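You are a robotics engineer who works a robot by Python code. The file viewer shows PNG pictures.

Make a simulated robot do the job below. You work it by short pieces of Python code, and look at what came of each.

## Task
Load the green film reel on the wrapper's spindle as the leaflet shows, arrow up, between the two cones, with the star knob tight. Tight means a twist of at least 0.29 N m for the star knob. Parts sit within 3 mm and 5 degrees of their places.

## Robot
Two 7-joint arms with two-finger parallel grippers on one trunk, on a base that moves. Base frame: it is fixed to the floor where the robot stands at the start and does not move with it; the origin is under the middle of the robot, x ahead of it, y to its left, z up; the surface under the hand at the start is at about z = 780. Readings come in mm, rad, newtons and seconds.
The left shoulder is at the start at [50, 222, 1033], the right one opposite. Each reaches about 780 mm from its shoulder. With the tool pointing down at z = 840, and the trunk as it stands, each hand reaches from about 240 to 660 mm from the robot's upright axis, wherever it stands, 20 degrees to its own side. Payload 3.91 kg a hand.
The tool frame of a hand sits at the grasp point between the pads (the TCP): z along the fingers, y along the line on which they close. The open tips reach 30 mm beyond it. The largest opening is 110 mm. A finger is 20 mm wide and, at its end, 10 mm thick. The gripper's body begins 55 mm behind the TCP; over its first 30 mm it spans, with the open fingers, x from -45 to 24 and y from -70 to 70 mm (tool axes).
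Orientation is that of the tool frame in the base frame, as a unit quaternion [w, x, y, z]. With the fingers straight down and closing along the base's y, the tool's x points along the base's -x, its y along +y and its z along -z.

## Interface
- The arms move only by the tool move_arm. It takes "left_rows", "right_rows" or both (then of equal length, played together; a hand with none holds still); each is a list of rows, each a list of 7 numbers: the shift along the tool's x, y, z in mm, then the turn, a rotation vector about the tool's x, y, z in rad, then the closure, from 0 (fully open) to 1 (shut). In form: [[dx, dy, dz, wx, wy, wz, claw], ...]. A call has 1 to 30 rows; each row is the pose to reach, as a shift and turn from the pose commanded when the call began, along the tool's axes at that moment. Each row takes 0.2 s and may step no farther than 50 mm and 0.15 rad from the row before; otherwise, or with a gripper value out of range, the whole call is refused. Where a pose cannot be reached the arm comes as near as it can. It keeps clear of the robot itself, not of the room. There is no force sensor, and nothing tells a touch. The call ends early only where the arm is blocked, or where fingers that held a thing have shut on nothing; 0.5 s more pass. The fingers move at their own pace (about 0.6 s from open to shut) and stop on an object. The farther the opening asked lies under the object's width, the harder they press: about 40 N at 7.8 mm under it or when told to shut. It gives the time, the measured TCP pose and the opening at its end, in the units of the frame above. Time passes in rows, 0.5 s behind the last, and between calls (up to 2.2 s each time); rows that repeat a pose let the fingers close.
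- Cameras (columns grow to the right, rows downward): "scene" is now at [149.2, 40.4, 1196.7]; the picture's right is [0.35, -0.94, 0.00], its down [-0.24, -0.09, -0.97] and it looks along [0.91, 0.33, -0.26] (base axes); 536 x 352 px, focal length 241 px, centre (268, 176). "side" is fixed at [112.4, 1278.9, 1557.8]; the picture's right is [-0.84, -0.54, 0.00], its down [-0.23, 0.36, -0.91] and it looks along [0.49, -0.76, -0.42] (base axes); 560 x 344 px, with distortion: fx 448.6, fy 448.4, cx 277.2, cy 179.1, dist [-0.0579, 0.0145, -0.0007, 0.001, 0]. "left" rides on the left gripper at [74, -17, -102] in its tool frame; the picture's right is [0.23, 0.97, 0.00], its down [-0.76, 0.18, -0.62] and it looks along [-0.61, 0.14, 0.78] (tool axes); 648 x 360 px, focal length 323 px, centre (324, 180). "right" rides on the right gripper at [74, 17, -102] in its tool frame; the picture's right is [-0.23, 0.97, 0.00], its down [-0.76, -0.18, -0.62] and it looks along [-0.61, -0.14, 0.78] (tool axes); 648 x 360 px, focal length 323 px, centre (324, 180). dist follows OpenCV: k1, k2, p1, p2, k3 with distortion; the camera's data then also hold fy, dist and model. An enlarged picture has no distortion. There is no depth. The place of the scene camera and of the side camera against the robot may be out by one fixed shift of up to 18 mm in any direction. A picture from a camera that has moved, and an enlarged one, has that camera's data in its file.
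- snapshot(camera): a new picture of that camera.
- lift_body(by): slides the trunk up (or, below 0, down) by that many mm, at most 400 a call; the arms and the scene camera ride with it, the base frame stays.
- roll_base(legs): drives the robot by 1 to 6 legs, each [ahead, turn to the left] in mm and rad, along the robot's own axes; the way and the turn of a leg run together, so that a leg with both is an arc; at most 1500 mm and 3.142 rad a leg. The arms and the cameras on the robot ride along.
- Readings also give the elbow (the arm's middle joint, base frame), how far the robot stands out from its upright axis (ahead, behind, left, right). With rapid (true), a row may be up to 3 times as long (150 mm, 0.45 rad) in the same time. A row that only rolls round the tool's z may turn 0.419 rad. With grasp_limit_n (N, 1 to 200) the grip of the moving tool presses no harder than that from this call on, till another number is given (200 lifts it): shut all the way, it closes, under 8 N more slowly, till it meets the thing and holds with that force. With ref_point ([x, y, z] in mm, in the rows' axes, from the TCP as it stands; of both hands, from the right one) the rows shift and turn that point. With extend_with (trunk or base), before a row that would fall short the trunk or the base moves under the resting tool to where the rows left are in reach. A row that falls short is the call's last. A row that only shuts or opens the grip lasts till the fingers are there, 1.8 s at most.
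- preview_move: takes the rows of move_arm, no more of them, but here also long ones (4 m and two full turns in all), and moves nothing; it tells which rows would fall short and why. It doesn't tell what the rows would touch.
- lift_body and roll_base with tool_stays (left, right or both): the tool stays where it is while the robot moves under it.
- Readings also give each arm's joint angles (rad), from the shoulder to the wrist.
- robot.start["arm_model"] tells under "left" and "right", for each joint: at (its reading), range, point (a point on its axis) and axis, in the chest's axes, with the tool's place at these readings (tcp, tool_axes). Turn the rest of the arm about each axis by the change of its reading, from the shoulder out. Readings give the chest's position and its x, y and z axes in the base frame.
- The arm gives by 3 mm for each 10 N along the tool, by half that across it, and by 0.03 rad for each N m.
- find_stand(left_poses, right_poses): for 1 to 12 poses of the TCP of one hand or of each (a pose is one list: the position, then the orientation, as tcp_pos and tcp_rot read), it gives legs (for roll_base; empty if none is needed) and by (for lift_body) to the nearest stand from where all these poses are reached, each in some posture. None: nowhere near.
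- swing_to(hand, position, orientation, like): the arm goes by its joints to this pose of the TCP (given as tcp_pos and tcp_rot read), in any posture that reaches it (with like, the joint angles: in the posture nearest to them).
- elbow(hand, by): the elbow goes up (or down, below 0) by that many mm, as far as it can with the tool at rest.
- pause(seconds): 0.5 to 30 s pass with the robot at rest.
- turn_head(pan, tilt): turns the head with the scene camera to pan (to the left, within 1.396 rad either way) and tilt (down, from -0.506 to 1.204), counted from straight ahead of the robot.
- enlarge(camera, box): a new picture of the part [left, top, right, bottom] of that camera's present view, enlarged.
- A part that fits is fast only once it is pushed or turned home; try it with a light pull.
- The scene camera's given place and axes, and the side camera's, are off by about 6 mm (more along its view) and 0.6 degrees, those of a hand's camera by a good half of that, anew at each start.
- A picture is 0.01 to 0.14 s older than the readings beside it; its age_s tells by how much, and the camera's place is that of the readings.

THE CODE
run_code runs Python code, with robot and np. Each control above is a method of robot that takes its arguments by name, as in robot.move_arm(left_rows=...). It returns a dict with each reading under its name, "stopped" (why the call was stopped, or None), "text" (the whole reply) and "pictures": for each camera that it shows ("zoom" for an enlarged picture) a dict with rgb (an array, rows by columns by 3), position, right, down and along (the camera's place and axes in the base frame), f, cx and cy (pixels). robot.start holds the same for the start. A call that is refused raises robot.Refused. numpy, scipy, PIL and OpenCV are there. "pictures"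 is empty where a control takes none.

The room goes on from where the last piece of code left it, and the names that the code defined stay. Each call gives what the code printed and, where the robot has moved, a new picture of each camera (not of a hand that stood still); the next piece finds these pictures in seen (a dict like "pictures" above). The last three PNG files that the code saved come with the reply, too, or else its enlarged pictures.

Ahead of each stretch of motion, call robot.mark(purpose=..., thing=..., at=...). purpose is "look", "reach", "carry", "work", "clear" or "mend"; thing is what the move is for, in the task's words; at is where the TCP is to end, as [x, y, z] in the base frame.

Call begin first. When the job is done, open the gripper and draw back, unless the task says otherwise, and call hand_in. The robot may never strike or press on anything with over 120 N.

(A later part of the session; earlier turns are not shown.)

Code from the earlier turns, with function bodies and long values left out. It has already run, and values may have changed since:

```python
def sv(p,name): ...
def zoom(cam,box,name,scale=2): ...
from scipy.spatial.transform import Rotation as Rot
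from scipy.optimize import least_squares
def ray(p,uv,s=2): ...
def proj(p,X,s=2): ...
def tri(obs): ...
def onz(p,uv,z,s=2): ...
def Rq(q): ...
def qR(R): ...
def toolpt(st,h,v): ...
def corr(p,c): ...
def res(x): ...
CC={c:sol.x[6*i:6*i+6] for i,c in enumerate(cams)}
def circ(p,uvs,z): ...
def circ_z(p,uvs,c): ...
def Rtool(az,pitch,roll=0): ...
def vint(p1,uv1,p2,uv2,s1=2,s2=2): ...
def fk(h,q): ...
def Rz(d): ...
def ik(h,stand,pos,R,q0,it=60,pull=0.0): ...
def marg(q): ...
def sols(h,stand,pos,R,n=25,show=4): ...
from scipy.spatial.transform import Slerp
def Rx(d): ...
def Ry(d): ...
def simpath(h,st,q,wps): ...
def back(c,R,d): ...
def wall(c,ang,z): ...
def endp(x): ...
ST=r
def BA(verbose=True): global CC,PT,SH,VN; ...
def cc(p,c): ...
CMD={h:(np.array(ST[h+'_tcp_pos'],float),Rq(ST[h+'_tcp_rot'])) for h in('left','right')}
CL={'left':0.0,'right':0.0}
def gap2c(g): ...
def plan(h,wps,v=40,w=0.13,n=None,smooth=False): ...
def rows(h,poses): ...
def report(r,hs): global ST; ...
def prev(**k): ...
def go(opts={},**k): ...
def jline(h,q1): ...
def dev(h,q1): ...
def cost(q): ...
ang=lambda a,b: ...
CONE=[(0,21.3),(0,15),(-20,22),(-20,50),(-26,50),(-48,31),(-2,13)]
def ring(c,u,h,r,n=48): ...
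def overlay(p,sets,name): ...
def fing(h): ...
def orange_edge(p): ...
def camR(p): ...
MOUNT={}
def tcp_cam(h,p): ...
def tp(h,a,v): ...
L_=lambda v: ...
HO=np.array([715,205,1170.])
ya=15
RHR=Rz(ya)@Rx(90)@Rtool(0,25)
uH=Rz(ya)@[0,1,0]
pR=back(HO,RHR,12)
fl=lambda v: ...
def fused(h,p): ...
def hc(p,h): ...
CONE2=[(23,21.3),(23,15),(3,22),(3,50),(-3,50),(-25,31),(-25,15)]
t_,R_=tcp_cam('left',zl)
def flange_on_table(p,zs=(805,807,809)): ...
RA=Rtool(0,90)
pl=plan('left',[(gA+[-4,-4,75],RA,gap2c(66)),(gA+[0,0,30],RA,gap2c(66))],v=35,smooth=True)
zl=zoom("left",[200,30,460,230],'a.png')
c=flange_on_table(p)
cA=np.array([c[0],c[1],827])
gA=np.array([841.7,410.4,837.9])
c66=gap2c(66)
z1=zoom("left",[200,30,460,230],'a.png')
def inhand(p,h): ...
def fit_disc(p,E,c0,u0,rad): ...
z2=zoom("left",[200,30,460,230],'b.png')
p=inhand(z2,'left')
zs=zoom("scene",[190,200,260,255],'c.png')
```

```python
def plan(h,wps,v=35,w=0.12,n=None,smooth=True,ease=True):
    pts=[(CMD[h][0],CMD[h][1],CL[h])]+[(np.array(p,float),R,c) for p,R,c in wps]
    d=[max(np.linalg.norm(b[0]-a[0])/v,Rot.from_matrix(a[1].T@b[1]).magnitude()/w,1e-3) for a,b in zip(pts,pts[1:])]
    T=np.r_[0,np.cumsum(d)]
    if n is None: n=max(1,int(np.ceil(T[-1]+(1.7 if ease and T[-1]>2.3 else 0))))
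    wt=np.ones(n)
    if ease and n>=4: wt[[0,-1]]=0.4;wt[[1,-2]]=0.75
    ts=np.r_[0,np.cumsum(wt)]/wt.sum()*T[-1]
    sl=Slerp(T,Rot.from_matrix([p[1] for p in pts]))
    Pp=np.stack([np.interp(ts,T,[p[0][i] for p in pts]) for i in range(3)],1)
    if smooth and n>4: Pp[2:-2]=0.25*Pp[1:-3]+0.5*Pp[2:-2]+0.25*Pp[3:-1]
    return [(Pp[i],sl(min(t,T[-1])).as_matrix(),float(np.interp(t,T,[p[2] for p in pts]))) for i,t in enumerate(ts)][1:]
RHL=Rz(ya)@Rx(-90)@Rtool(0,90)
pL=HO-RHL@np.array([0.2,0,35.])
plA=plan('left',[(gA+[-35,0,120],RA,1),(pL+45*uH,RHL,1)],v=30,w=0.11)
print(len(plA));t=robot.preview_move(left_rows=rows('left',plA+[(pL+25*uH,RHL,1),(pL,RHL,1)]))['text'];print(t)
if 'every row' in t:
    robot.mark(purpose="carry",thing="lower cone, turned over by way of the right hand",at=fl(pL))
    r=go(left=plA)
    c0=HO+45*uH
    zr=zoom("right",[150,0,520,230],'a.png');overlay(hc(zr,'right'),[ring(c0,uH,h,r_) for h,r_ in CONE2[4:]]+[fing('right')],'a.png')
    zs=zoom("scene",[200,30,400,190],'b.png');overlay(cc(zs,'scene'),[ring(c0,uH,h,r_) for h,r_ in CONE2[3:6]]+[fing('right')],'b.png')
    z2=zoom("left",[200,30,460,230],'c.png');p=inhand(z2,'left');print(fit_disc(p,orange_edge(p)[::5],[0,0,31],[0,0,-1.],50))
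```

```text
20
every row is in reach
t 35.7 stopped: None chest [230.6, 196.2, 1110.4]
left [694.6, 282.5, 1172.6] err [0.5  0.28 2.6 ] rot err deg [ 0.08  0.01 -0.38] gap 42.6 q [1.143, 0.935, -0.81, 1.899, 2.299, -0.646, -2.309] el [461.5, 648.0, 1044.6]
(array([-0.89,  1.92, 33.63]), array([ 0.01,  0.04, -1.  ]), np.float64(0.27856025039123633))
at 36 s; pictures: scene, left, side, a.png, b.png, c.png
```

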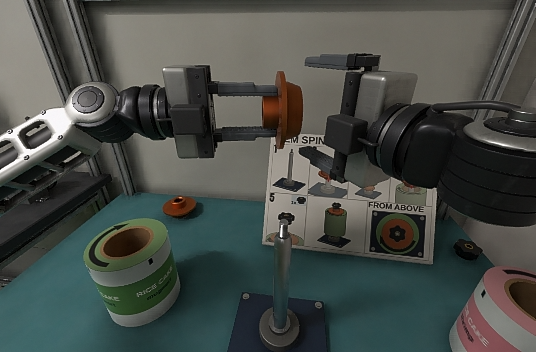

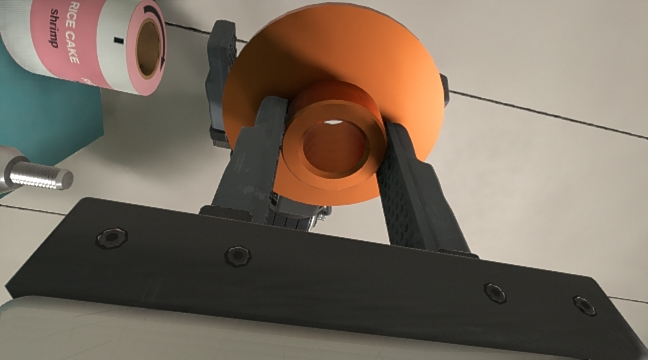

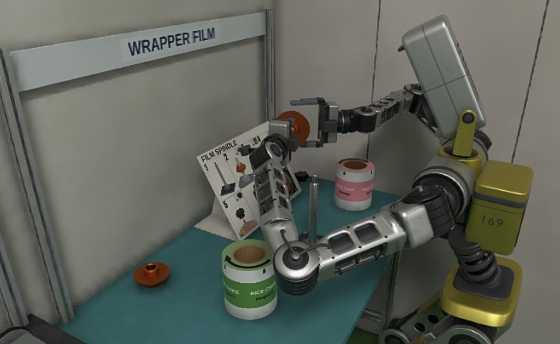

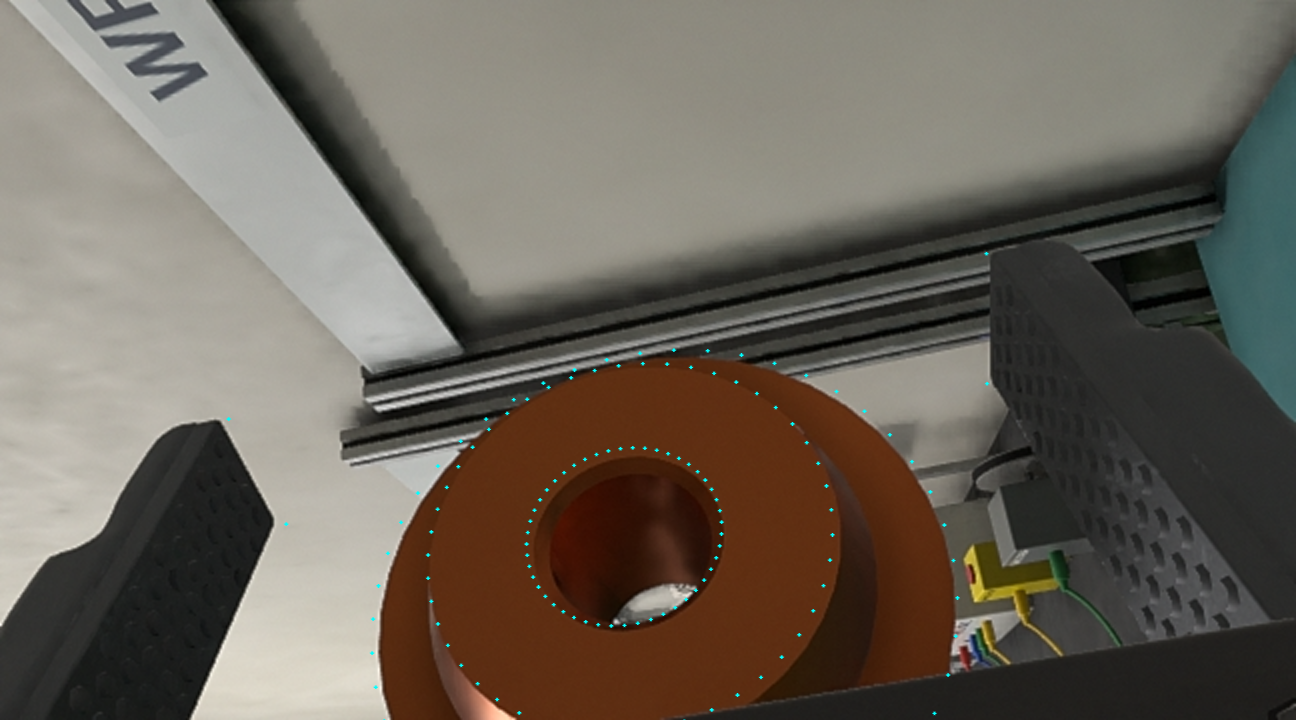

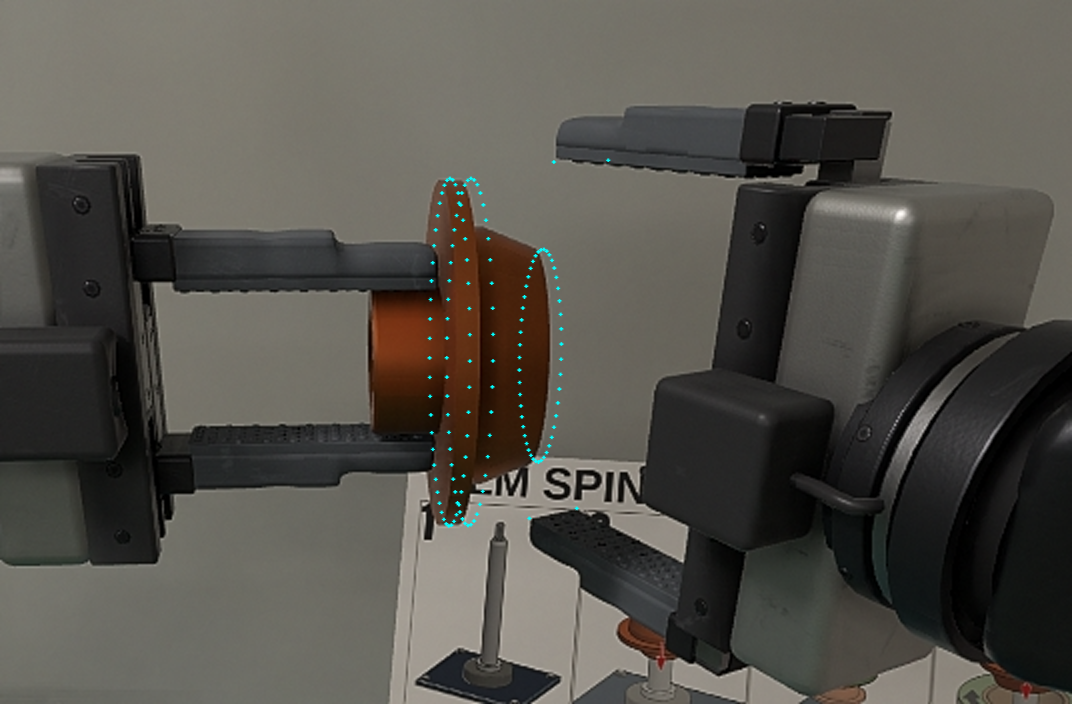

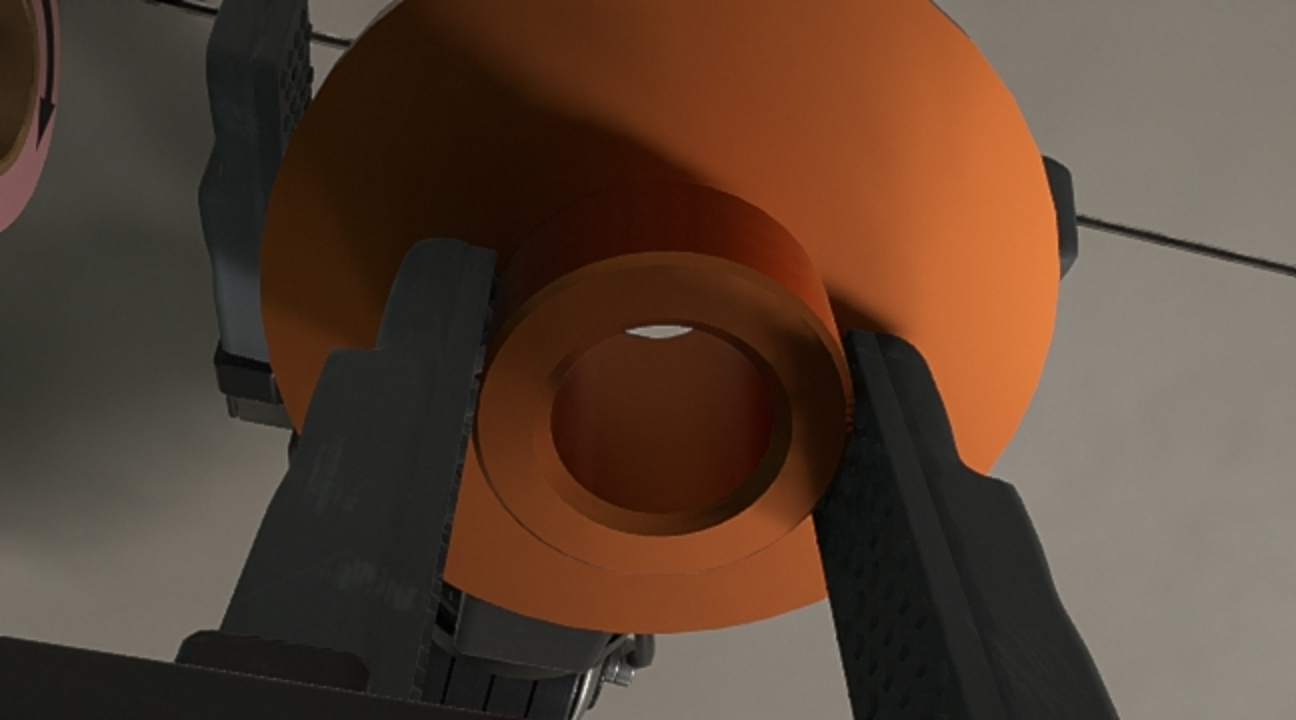

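```python
pL2=pL-2*uH
r=go(left=[(pL2+30*uH,RHL,1),(pL2+10*uH,RHL,1),(pL2,RHL,1)])
r=go(right=[(pR,RHR,1.0)])
zr=zoom("right",[150,0,520,230],'a.png');overlay(hc(zr,'right'),[ring(HO,uH,h,r_) for h,r_ in CONE2[4:]]+[fing('right')],'a.png');zr_ho=zr
zs=zoom("scene",[260,40,380,180],'b.png')
zl=zoom("left",[180,0,480,220],'c.png')
```

```text
t 36.7 stopped: None chest [230.5, 196.1, 1110.4]
left [706.0, 236.2, 1170.2] err [-0.27 -0.62  0.2 ] rot err deg [ 0.16  0.02 -0.37] gap 42.6 q [1.22, 0.81, -0.909, 1.864, 2.161, -0.572, -2.206] el [490.5, 619.1, 1047.3]
t 37.6 stopped: None chest [230.5, 196.1, 1110.4]
right [705.2, 197.6, 1168.4] err [-0.61  0.31 -1.6 ] rot err deg [ 0.    0.   -0.01] gap 97.7 q [1.874, 0.717, -1.676, 2.183, 0.183, -0.745, 0.079] el [505.1, -209.0, 1181.2]
at 38 s; pictures: scene, right, left, side, a.png, b.png, c.png
```

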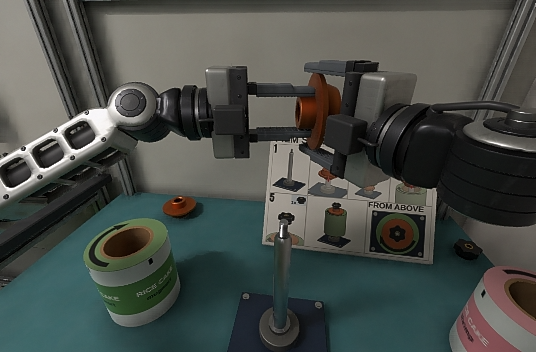

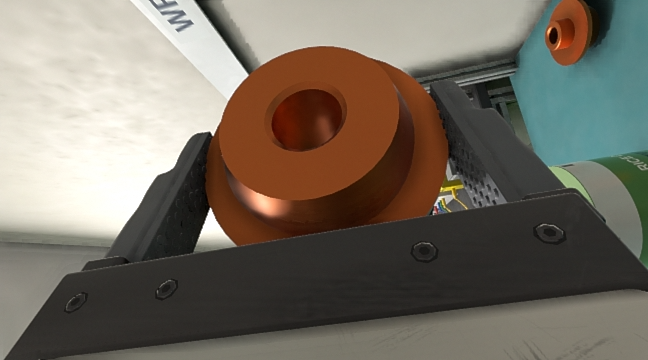

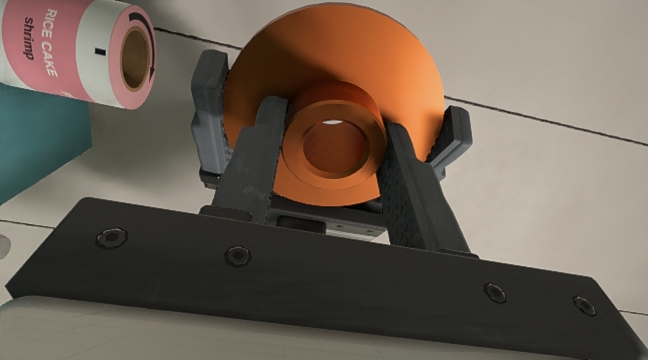

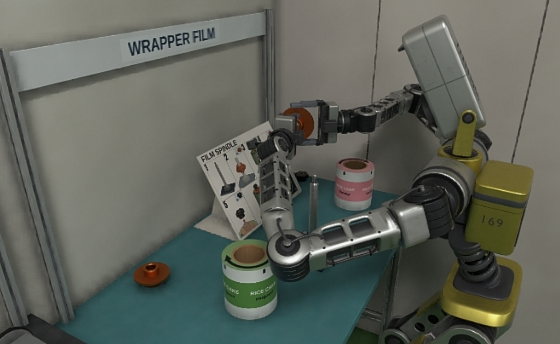

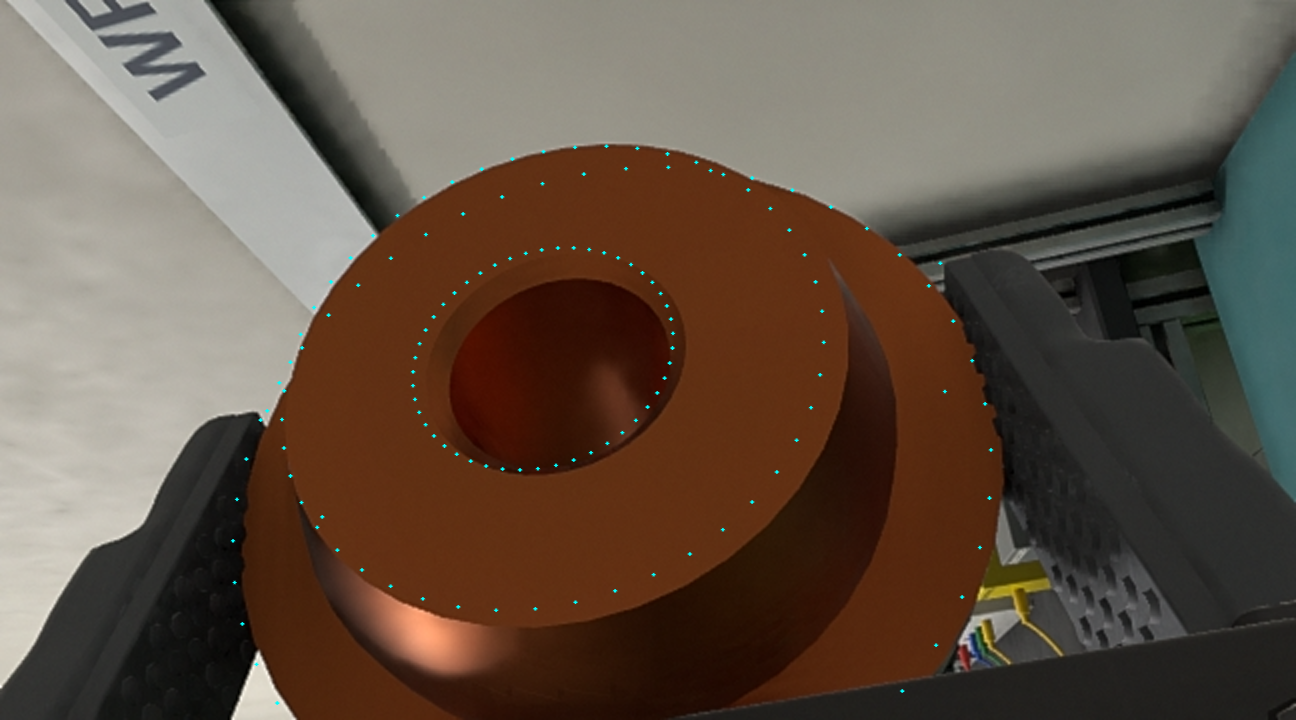

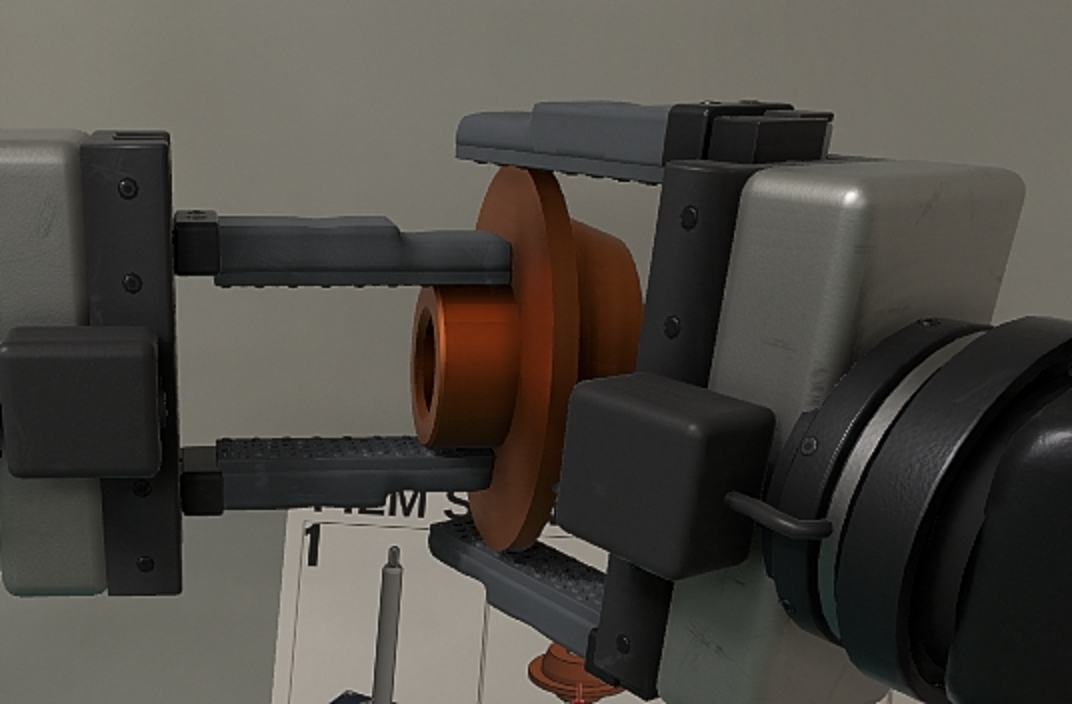

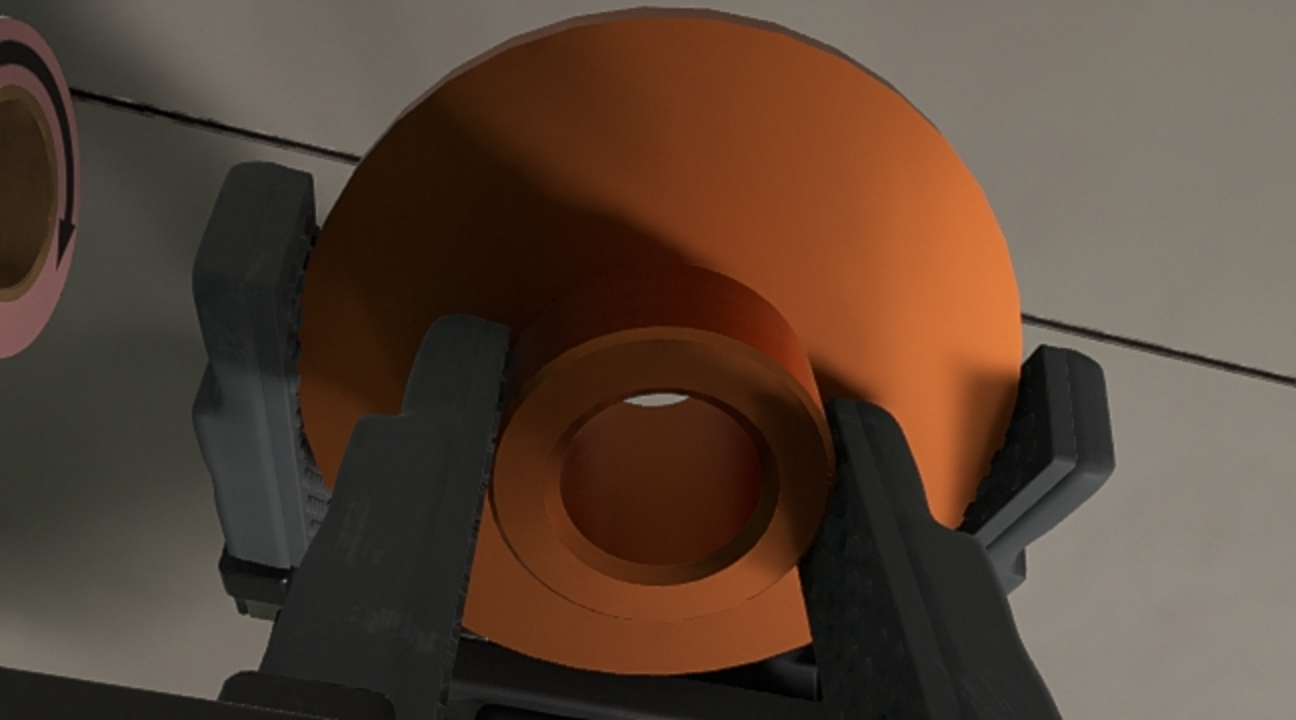

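```python
c58=gap2c(58)
robot.mark(purpose="clear",thing="lower cone (left hand lets go)",at=fl(pL2+110*uH))
r=go(left=[(pL2,RHL,c58),(pL2+12*uH,RHL,c58),(pL2+45*uH,RHL,c58),(pL2+85*uH,RHL,c58),(pL2+110*uH,RHL,c58)])
zr=zoom("right",[150,0,520,230],'a.png');zr_h2=zr
print(np.abs(zr['rgb'][80:330,130:490].astype(int)-zr_ho['rgb'][80:330,130:490]).mean())
SP=np.array([639.6,232.3]);RE=np.array([664.3,521.8])
RS=Rtool(48,25)
top=back([SP[0],SP[1],1039.3+23+14],RS,12)
RR=Rtool(10,90);pre_re=np.array(wall(RE,100,1010))
plR=plan('right',[(top+[8,0,25],Rot.from_rotvec(0.1*Rot.from_matrix(RHR@RS.T).as_rotvec()).as_matrix()@RS,1),(top,RS,1)],w=0.11)
plL=plan('left',[(pre_re+[0,0,30],Rot.from_rotvec(0.05*Rot.from_matrix(RHL@RR.T).as_rotvec()).as_matrix()@RR,c58),(pre_re,RR,c58)],n=len(plR))
print(len(plR));prev(right=plR,left=plL)
prev(right=plR+[(top+[0,0,-d],RS,1) for d in(50,100,150,200,240)]+[(top+[0,0,-240]-Rtool(48,15)[:,2]*d,RS,1) for d in(40,80)])
print([ (p+R[:,2]*12).round().tolist() for p,R,c in plR])
```

```text
t 39.2 stopped: None chest [230.4, 196.3, 1110.6]
left [676.2, 343.8, 1168.7] err [-1.6   0.72 -1.3 ] rot err deg [ 0.08  0.01 -0.22] gap 57.8 q [0.988, 1.086, -0.628, 1.916, 2.461, -0.77, -2.429] el [417.7, 677.3, 1040.4]
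3.043048148148148
17
every row is in reach
every row is in reach
[[713.0, 206.0, 1168.0], [709.0, 208.0, 1164.0], [704.0, 210.0, 1160.0], [699.0, 212.0, 1155.0], [694.0, 214.0, 1150.0], [689.0, 216.0, 1145.0], [684.0, 218.0, 1140.0], [680.0, 220.0, 1135.0], [675.0, 222.0, 1130.0], [670.0, 224.0, 1125.0], [665.0, 226.0, 1120.0], [660.0, 228.0, 1115.0], [655.0, 230.0, 1110.0], [650.0, 231.0, 1104.0], [646.0, 232.0, 1095.0], [642.0, 232.0, 1083.0], [640.0, 232.0, 1076.0]]
at 39 s; pictures: scene, left, side, a.png
```

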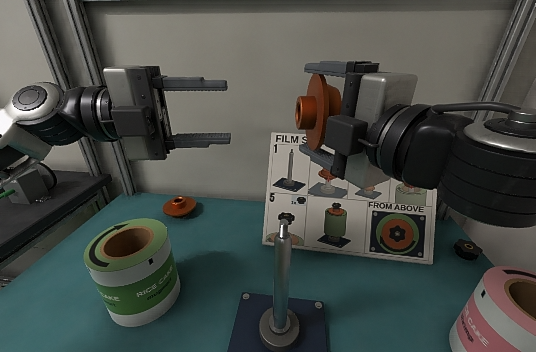

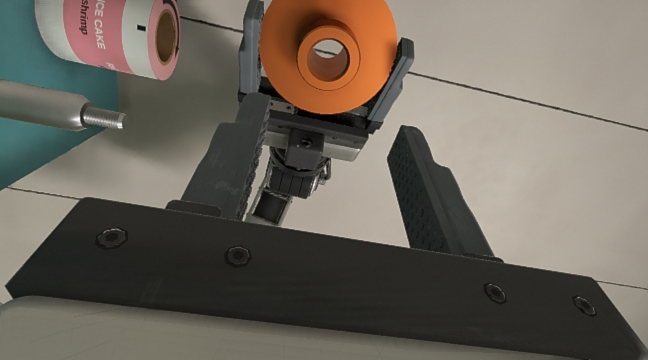

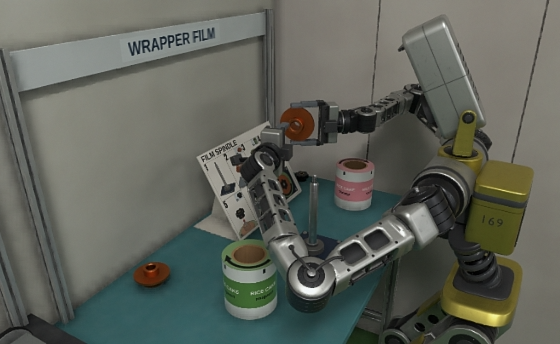

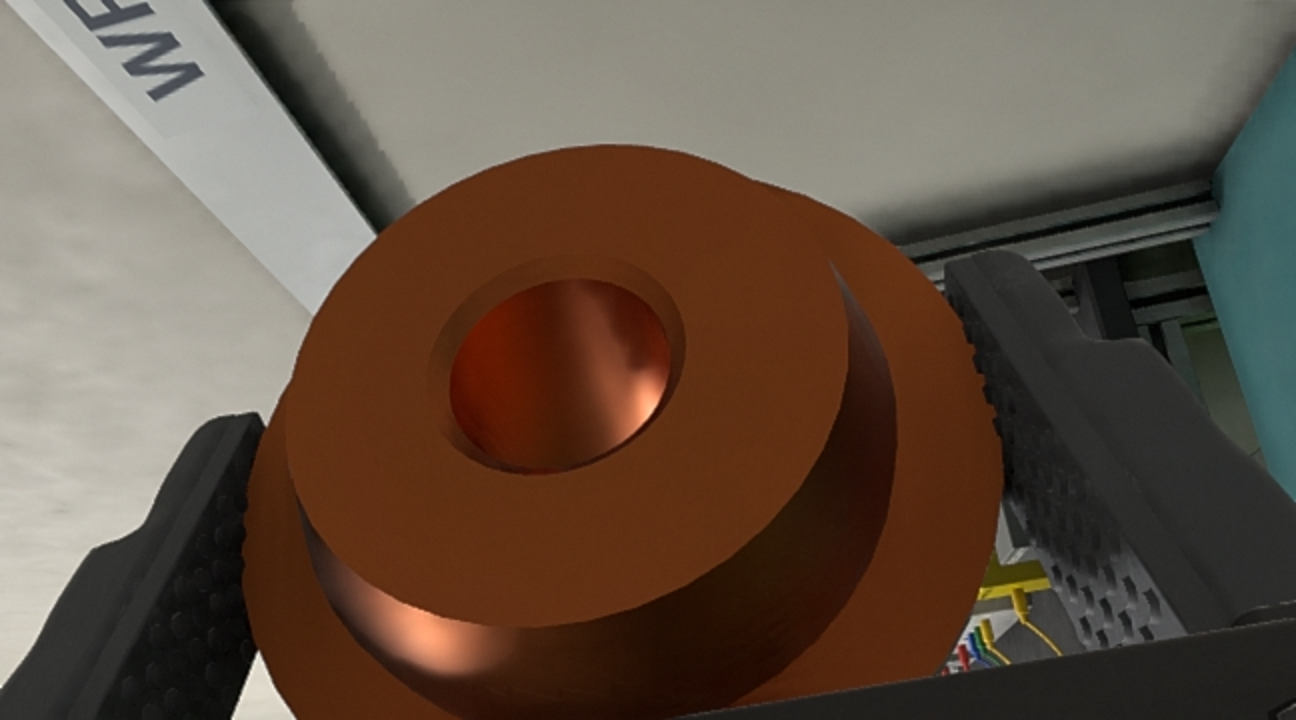

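```python
robot.mark(purpose="carry",thing="lower cone, taper up, onto the spindle",at=fl(back([SP[0],SP[1],836.5],RS,12)))
t=robot.preview_move(right_rows=rows('right',plR))['text'];print(t)
if 'every row' in t:
    r=go(right=plR)
    c0=np.array([SP[0],SP[1],1076.3]);dnv=[0,0,-1]
    SPN=[ring([SP[0],SP[1],0],[0,0,1],h,r_,24) for h,r_ in[(1039.3,4.8),(1014.5,9),(1008.5,12.5),(813.5,18.5),(806.7,36)]]
    zl=zoom("left",[20,0,290,170],'a.png');overlay(hc(zl,'left'),[ring(c0,dnv,h,r_) for h,r_ in CONE2]+SPN,'a.png')
    zs=zoom("scene",[230,150,340,260],'b.png');overlay(cc(zs,'scene'),[ring(c0,dnv,h,r_) for h,r_ in CONE2]+SPN,'b.png')
    zd=zoom("side",[275,140,355,200],'c.png');overlay(cc(zd,'side'),[ring(c0,dnv,h,r_) for h,r_ in CONE2]+SPN,'c.png')
```

```text
every row is in reach
t 43.8 stopped: None chest [230.4, 196.2, 1110.7]
right [631.7, 224.6, 1081.3] err [-0.62  0.38 -0.07] rot err deg [ 0.24 -0.05 -0.02] gap 97.7 q [2.552, 0.37, -2.332, 2.311, 0.218, -0.487, -0.874] el [445.5, -122.3, 1338.1]
at 44 s; pictures: scene, right, side, a.png, b.png, c.png
```

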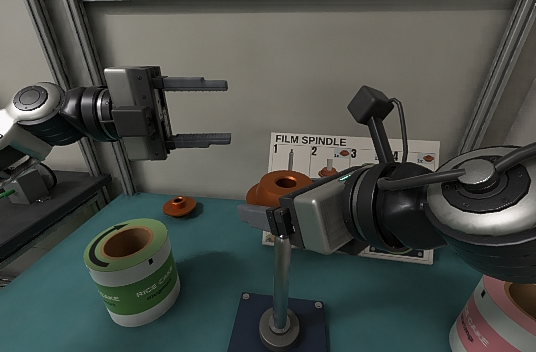

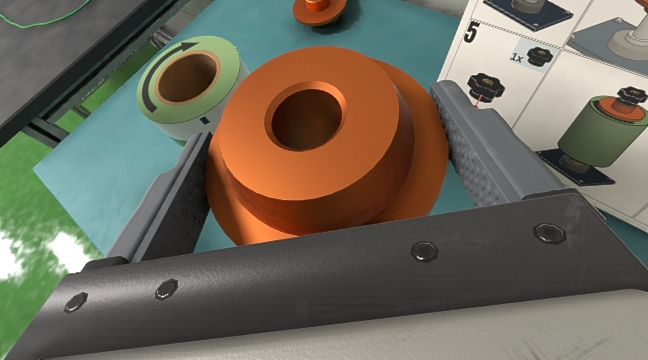

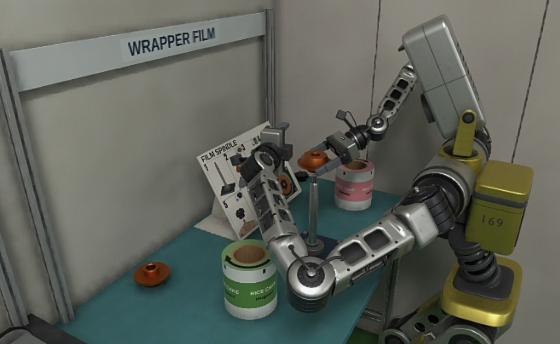

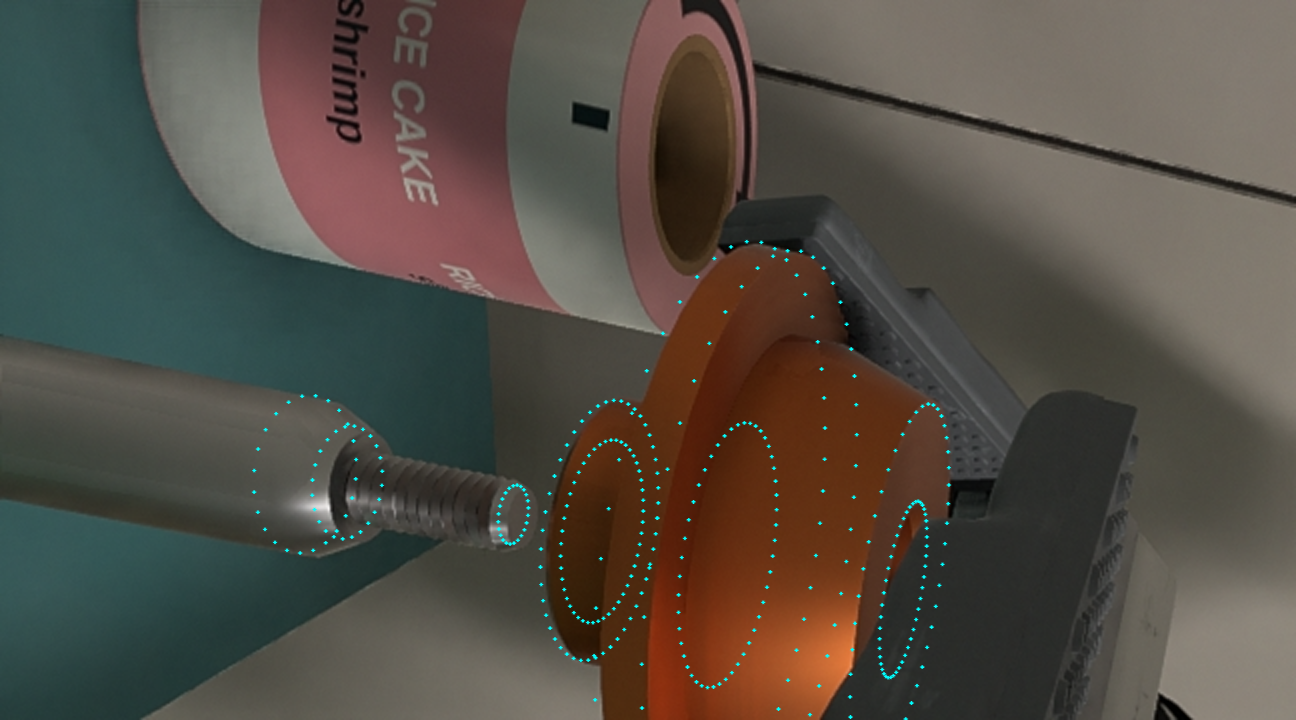

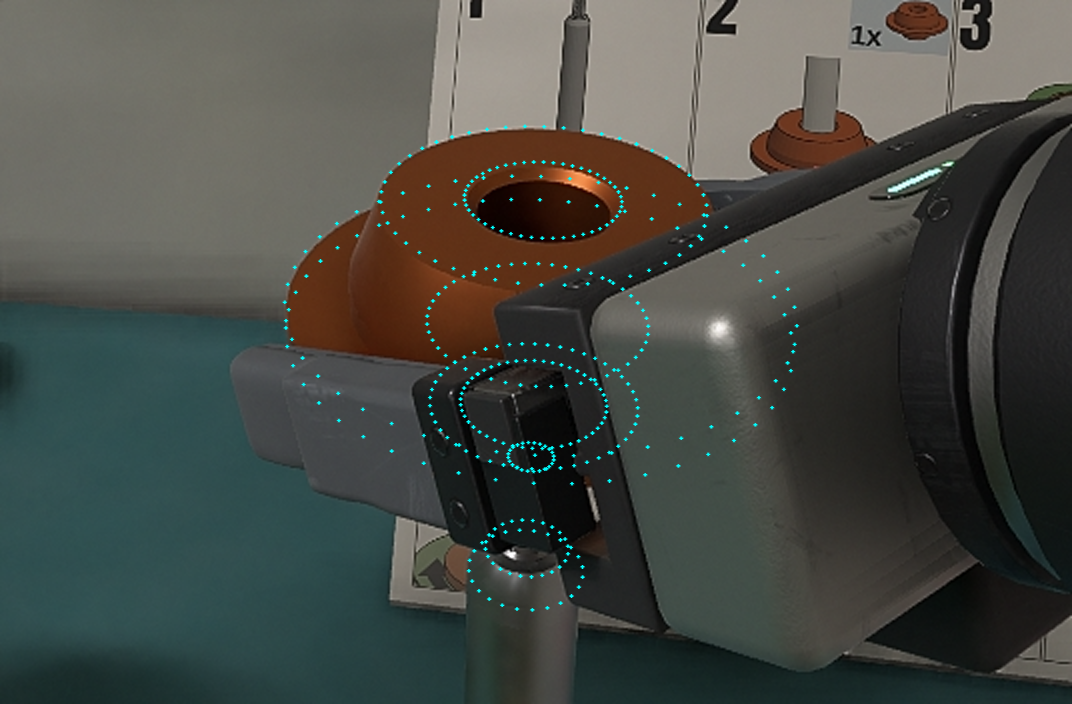

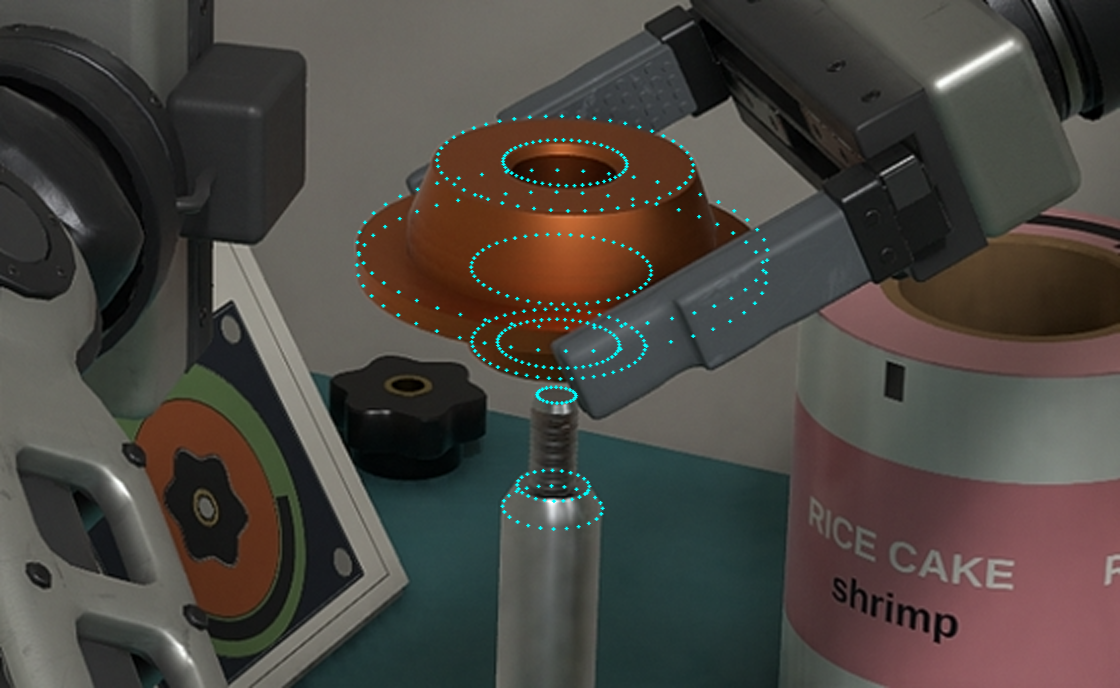

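```python
top2=top+[0.1,0.7,0]
r=go(right=[(top2+[0,0,-d],RS,1) for d in(8,20,31,38,44,51,60,72,86,100)])
c0=np.array([SP[0],SP[1],976.3])
zr=zoom("right",[150,0,520,230],'a.png');print(tcp_cam('right',zr)[0]-CMD['right'][0])
zd=zoom("side",[275,170,365,240],'c.png');overlay(cc(zd,'side'),[ring(c0,dnv,h,r_) for h,r_ in CONE2[3:]],'c.png')
```

```text
t 46.1 stopped: None chest [230.5, 195.9, 1110.7]
right [633.0, 225.2, 981.6] err [0.58 0.28 0.23] rot err deg [ 0.13 -0.03 -0.12] gap 97.7 q [2.169, 0.335, -2.361, 2.311, -0.047, -0.764, -0.894] el [524.7, -109.9, 1261.2]
[-0.34  0.28 -1.03]
at 46 s; pictures: scene, right, side, a.png, c.png
```

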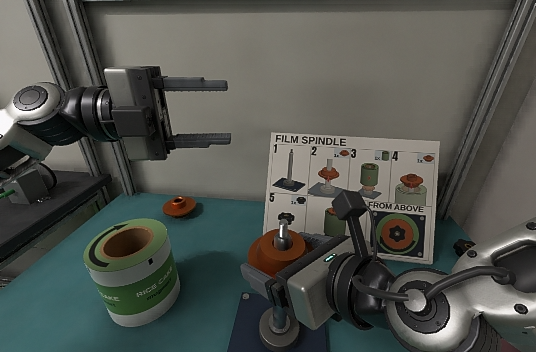

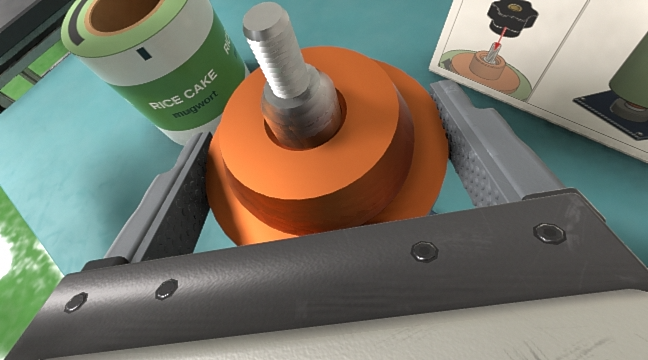

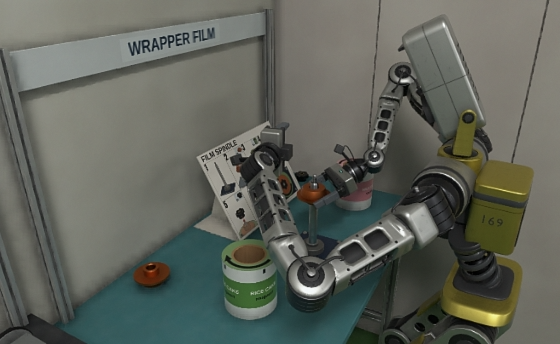

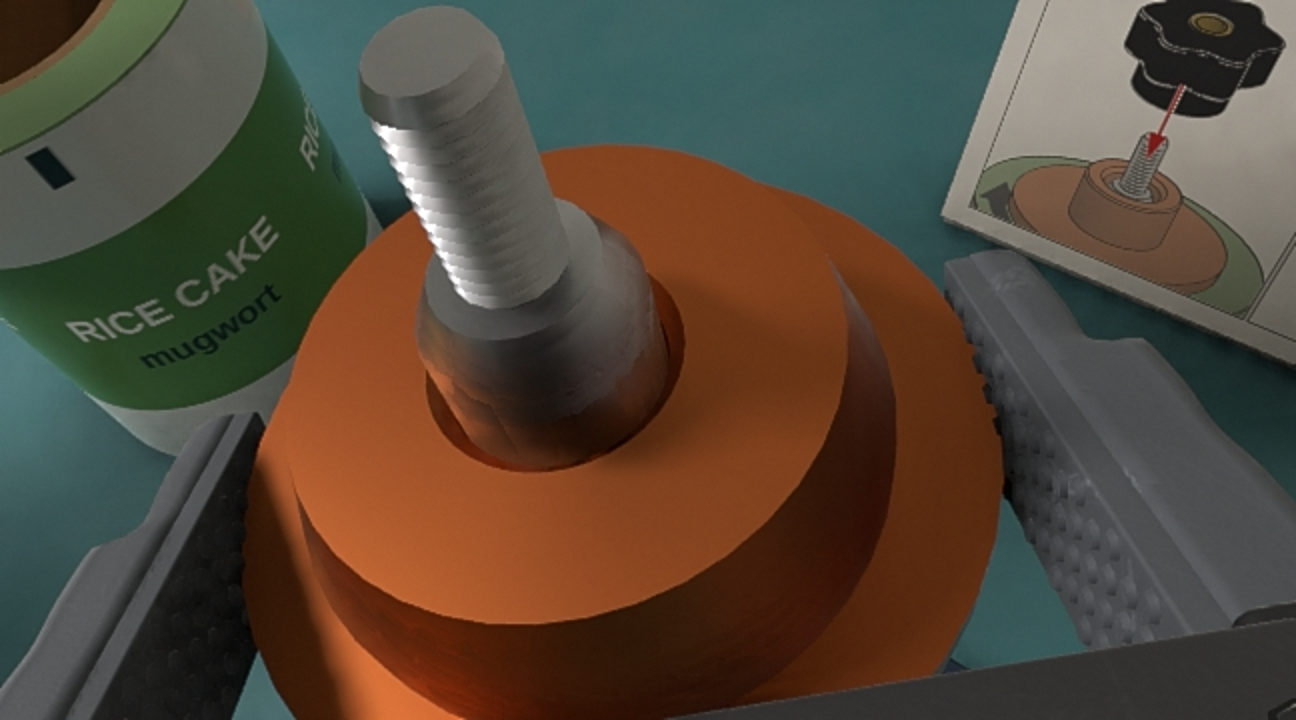

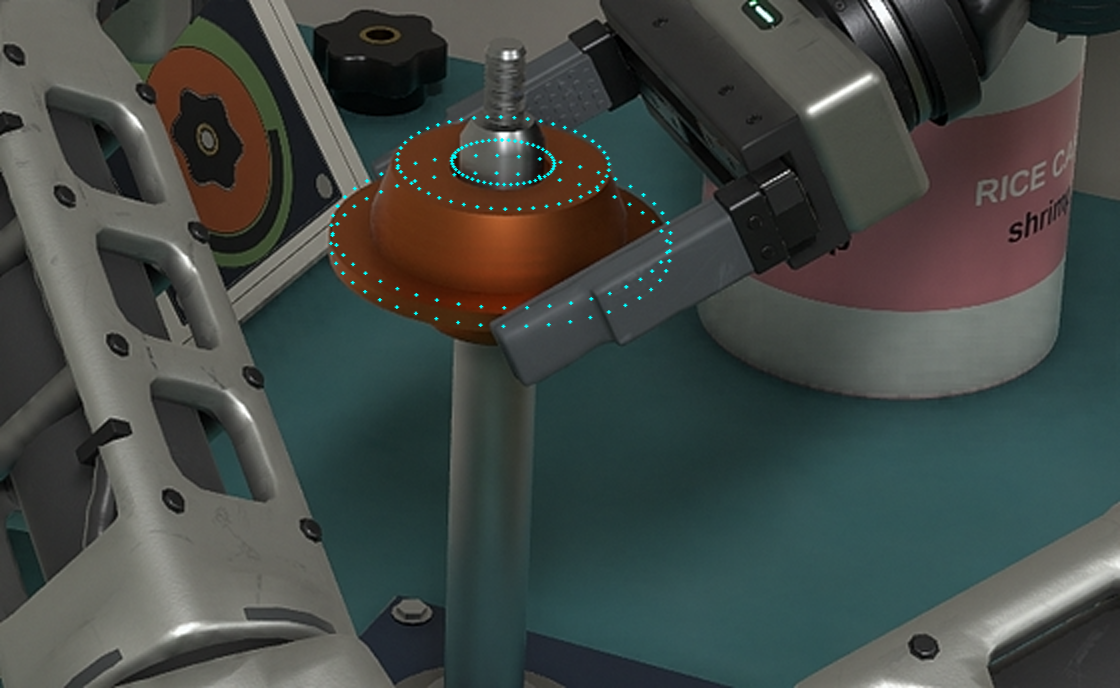

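```python
r=go(right=[(top2+[0,0,-d],RS,1) for d in(108,124,144,164,184,203,219,230,236,240.5)])
c0=np.array([SP[0],SP[1],836.5])
zr=zoom("right",[150,0,520,230],'a.png');print(tcp_cam('right',zr)[0]-CMD['right'][0])
zd=zoom("side",[275,205,365,275],'c.png');overlay(cc(zd,'side'),[ring(c0,dnv,h,r_) for h,r_ in CONE2[3:]],'c.png')
```

```text
t 48.4 stopped: None chest [228.8, 196.7, 1112.6]
right [632.4, 225.6, 844.6] err [-0.02  0.68  3.73] rot err deg [ 0.34 -0.18  0.14] gap 97.6 q [1.499, 0.45, -2.231, 2.089, -0.342, -0.834, -1.204] el [549.4, -144.2, 1079.4]
[ 0.89 -0.04  3.05]
at 48 s; pictures: scene, right, side, a.png, c.png
```

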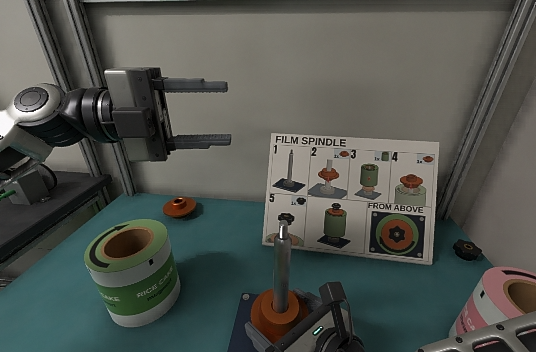

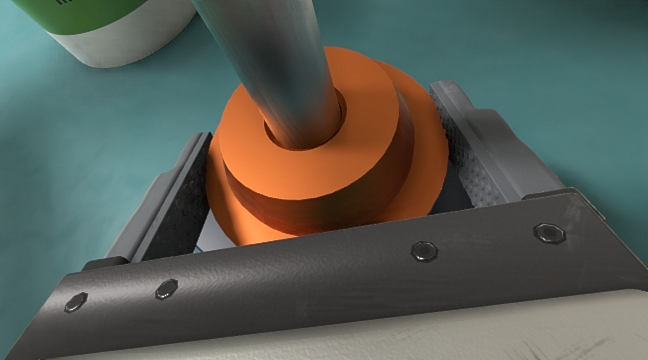

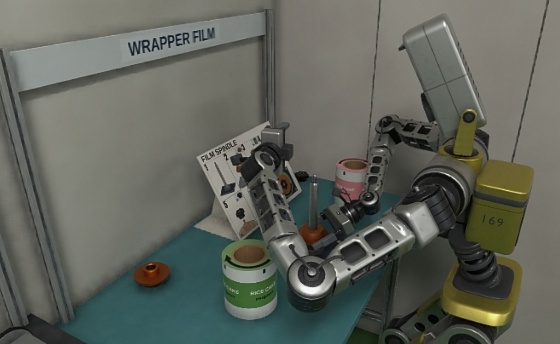

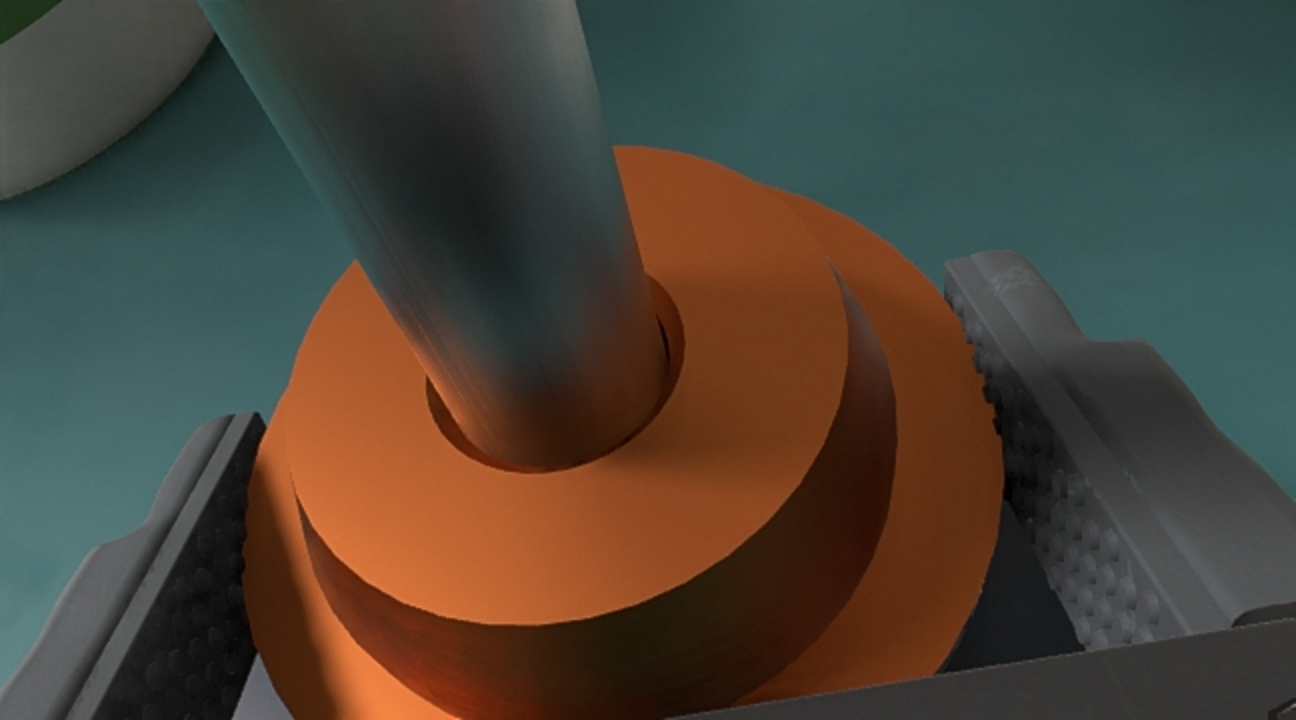

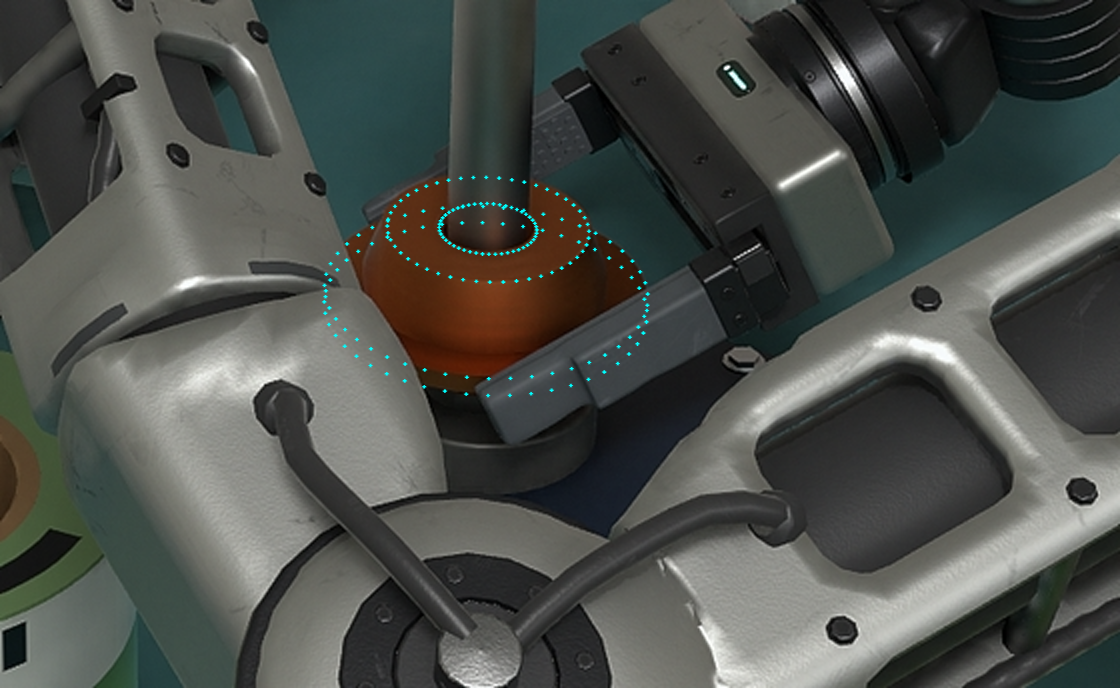

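```python
bot=top2+[0,0,-237.3]
robot.mark(purpose="clear",thing="lower cone",at=fl(bot-Rtool(48,20)[:,2]*70))
r=go(right=[(bot,RS,0.13),(bot,RS,0.0)]+[(bot-Rtool(48,20)[:,2]*d,RS,0) for d in(12,38,70)])
W=np.array([690,20,1020.]);RW=Rtool(45,70)
plL=plan('left',[(pre_re+[0,-10,40],Rot.from_rotvec(0.12*Rot.from_matrix(RHL@RR.T).as_rotvec()).as_matrix()@RR,c58),(pre_re+[0,0,-25],RR,c58)])
plR=plan('right',[(CMD['right'][0]+[0,-35,30],Rtool(48,30),0),(W,RW,0)],n=len(plL))
t=robot.preview_move(right_rows=rows('right',plR),left_rows=rows('left',plL))['text'];print(len(plL),t)
if 'every row' in t:
    robot.mark(purpose="reach",thing="green film reel",at=fl(wall(RE,100,930)))
    r=go(left=plL,right=plR)
    zl=zoom("left",[200,0,600,240],'a.png');p=hc(zl,'left')
    REEL=[(0,68.3),(0,38),(0,43),(-150,68.3)]
    overlay(p,[ring([RE[0],RE[1],929.3],[0,0,1],h,r_) for h,r_ in REEL]+[fing('left')],'a.png')
    c0=np.array([SP[0],SP[1],838.5])
    zs=zoom("scene",[220,270,340,352],'b.png');overlay(cc(zs,'scene'),[ring(c0,dnv,h,r_) for h,r_ in CONE2[3:]],'b.png')
    zd=zoom("side",[275,205,365,275],'c.png');overlay(cc(zd,'side'),[ring(c0,dnv,h,r_) for h,r_ in CONE2[3:]],'c.png')
```

```text
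t 50.6 stopped: None chest [228.8, 196.4, 1111.1]
right [590.1, 177.1, 868.0] err [ 1.69  1.07 -0.01] rot err deg [ 0.25 -0.21  0.08] gap 110.0 q [1.501, 0.689, -2.239, 2.339, -0.38, -0.862, -1.333] el [513.0, -206.3, 1079.1]
16 every row is in reach
t 54.3 stopped: None chest [228.7, 196.4, 1111.4]
left [656.1, 576.5, 984.9] err [ 1.    2.51 -0.1 ] rot err deg [ 0.08  0.35 -0.24] gap 57.8 q [1.326, 1.201, -1.049, 1.717, 1.525, -1.876, -2.478] el [403.8, 689.5, 1093.0]
right [688.8, 20.6, 1020.0] err [-1.2  0.6  0. ] rot err deg [ 0.01 -0.06 -0.21] gap 110.0 q [2.173, 0.86, -2.039, 1.888, 1.887, -1.121, -3.0] el [452.3, -241.6, 1221.4]
at 54 s; pictures: scene, right, left, side, a.png, b.png, c.png
```

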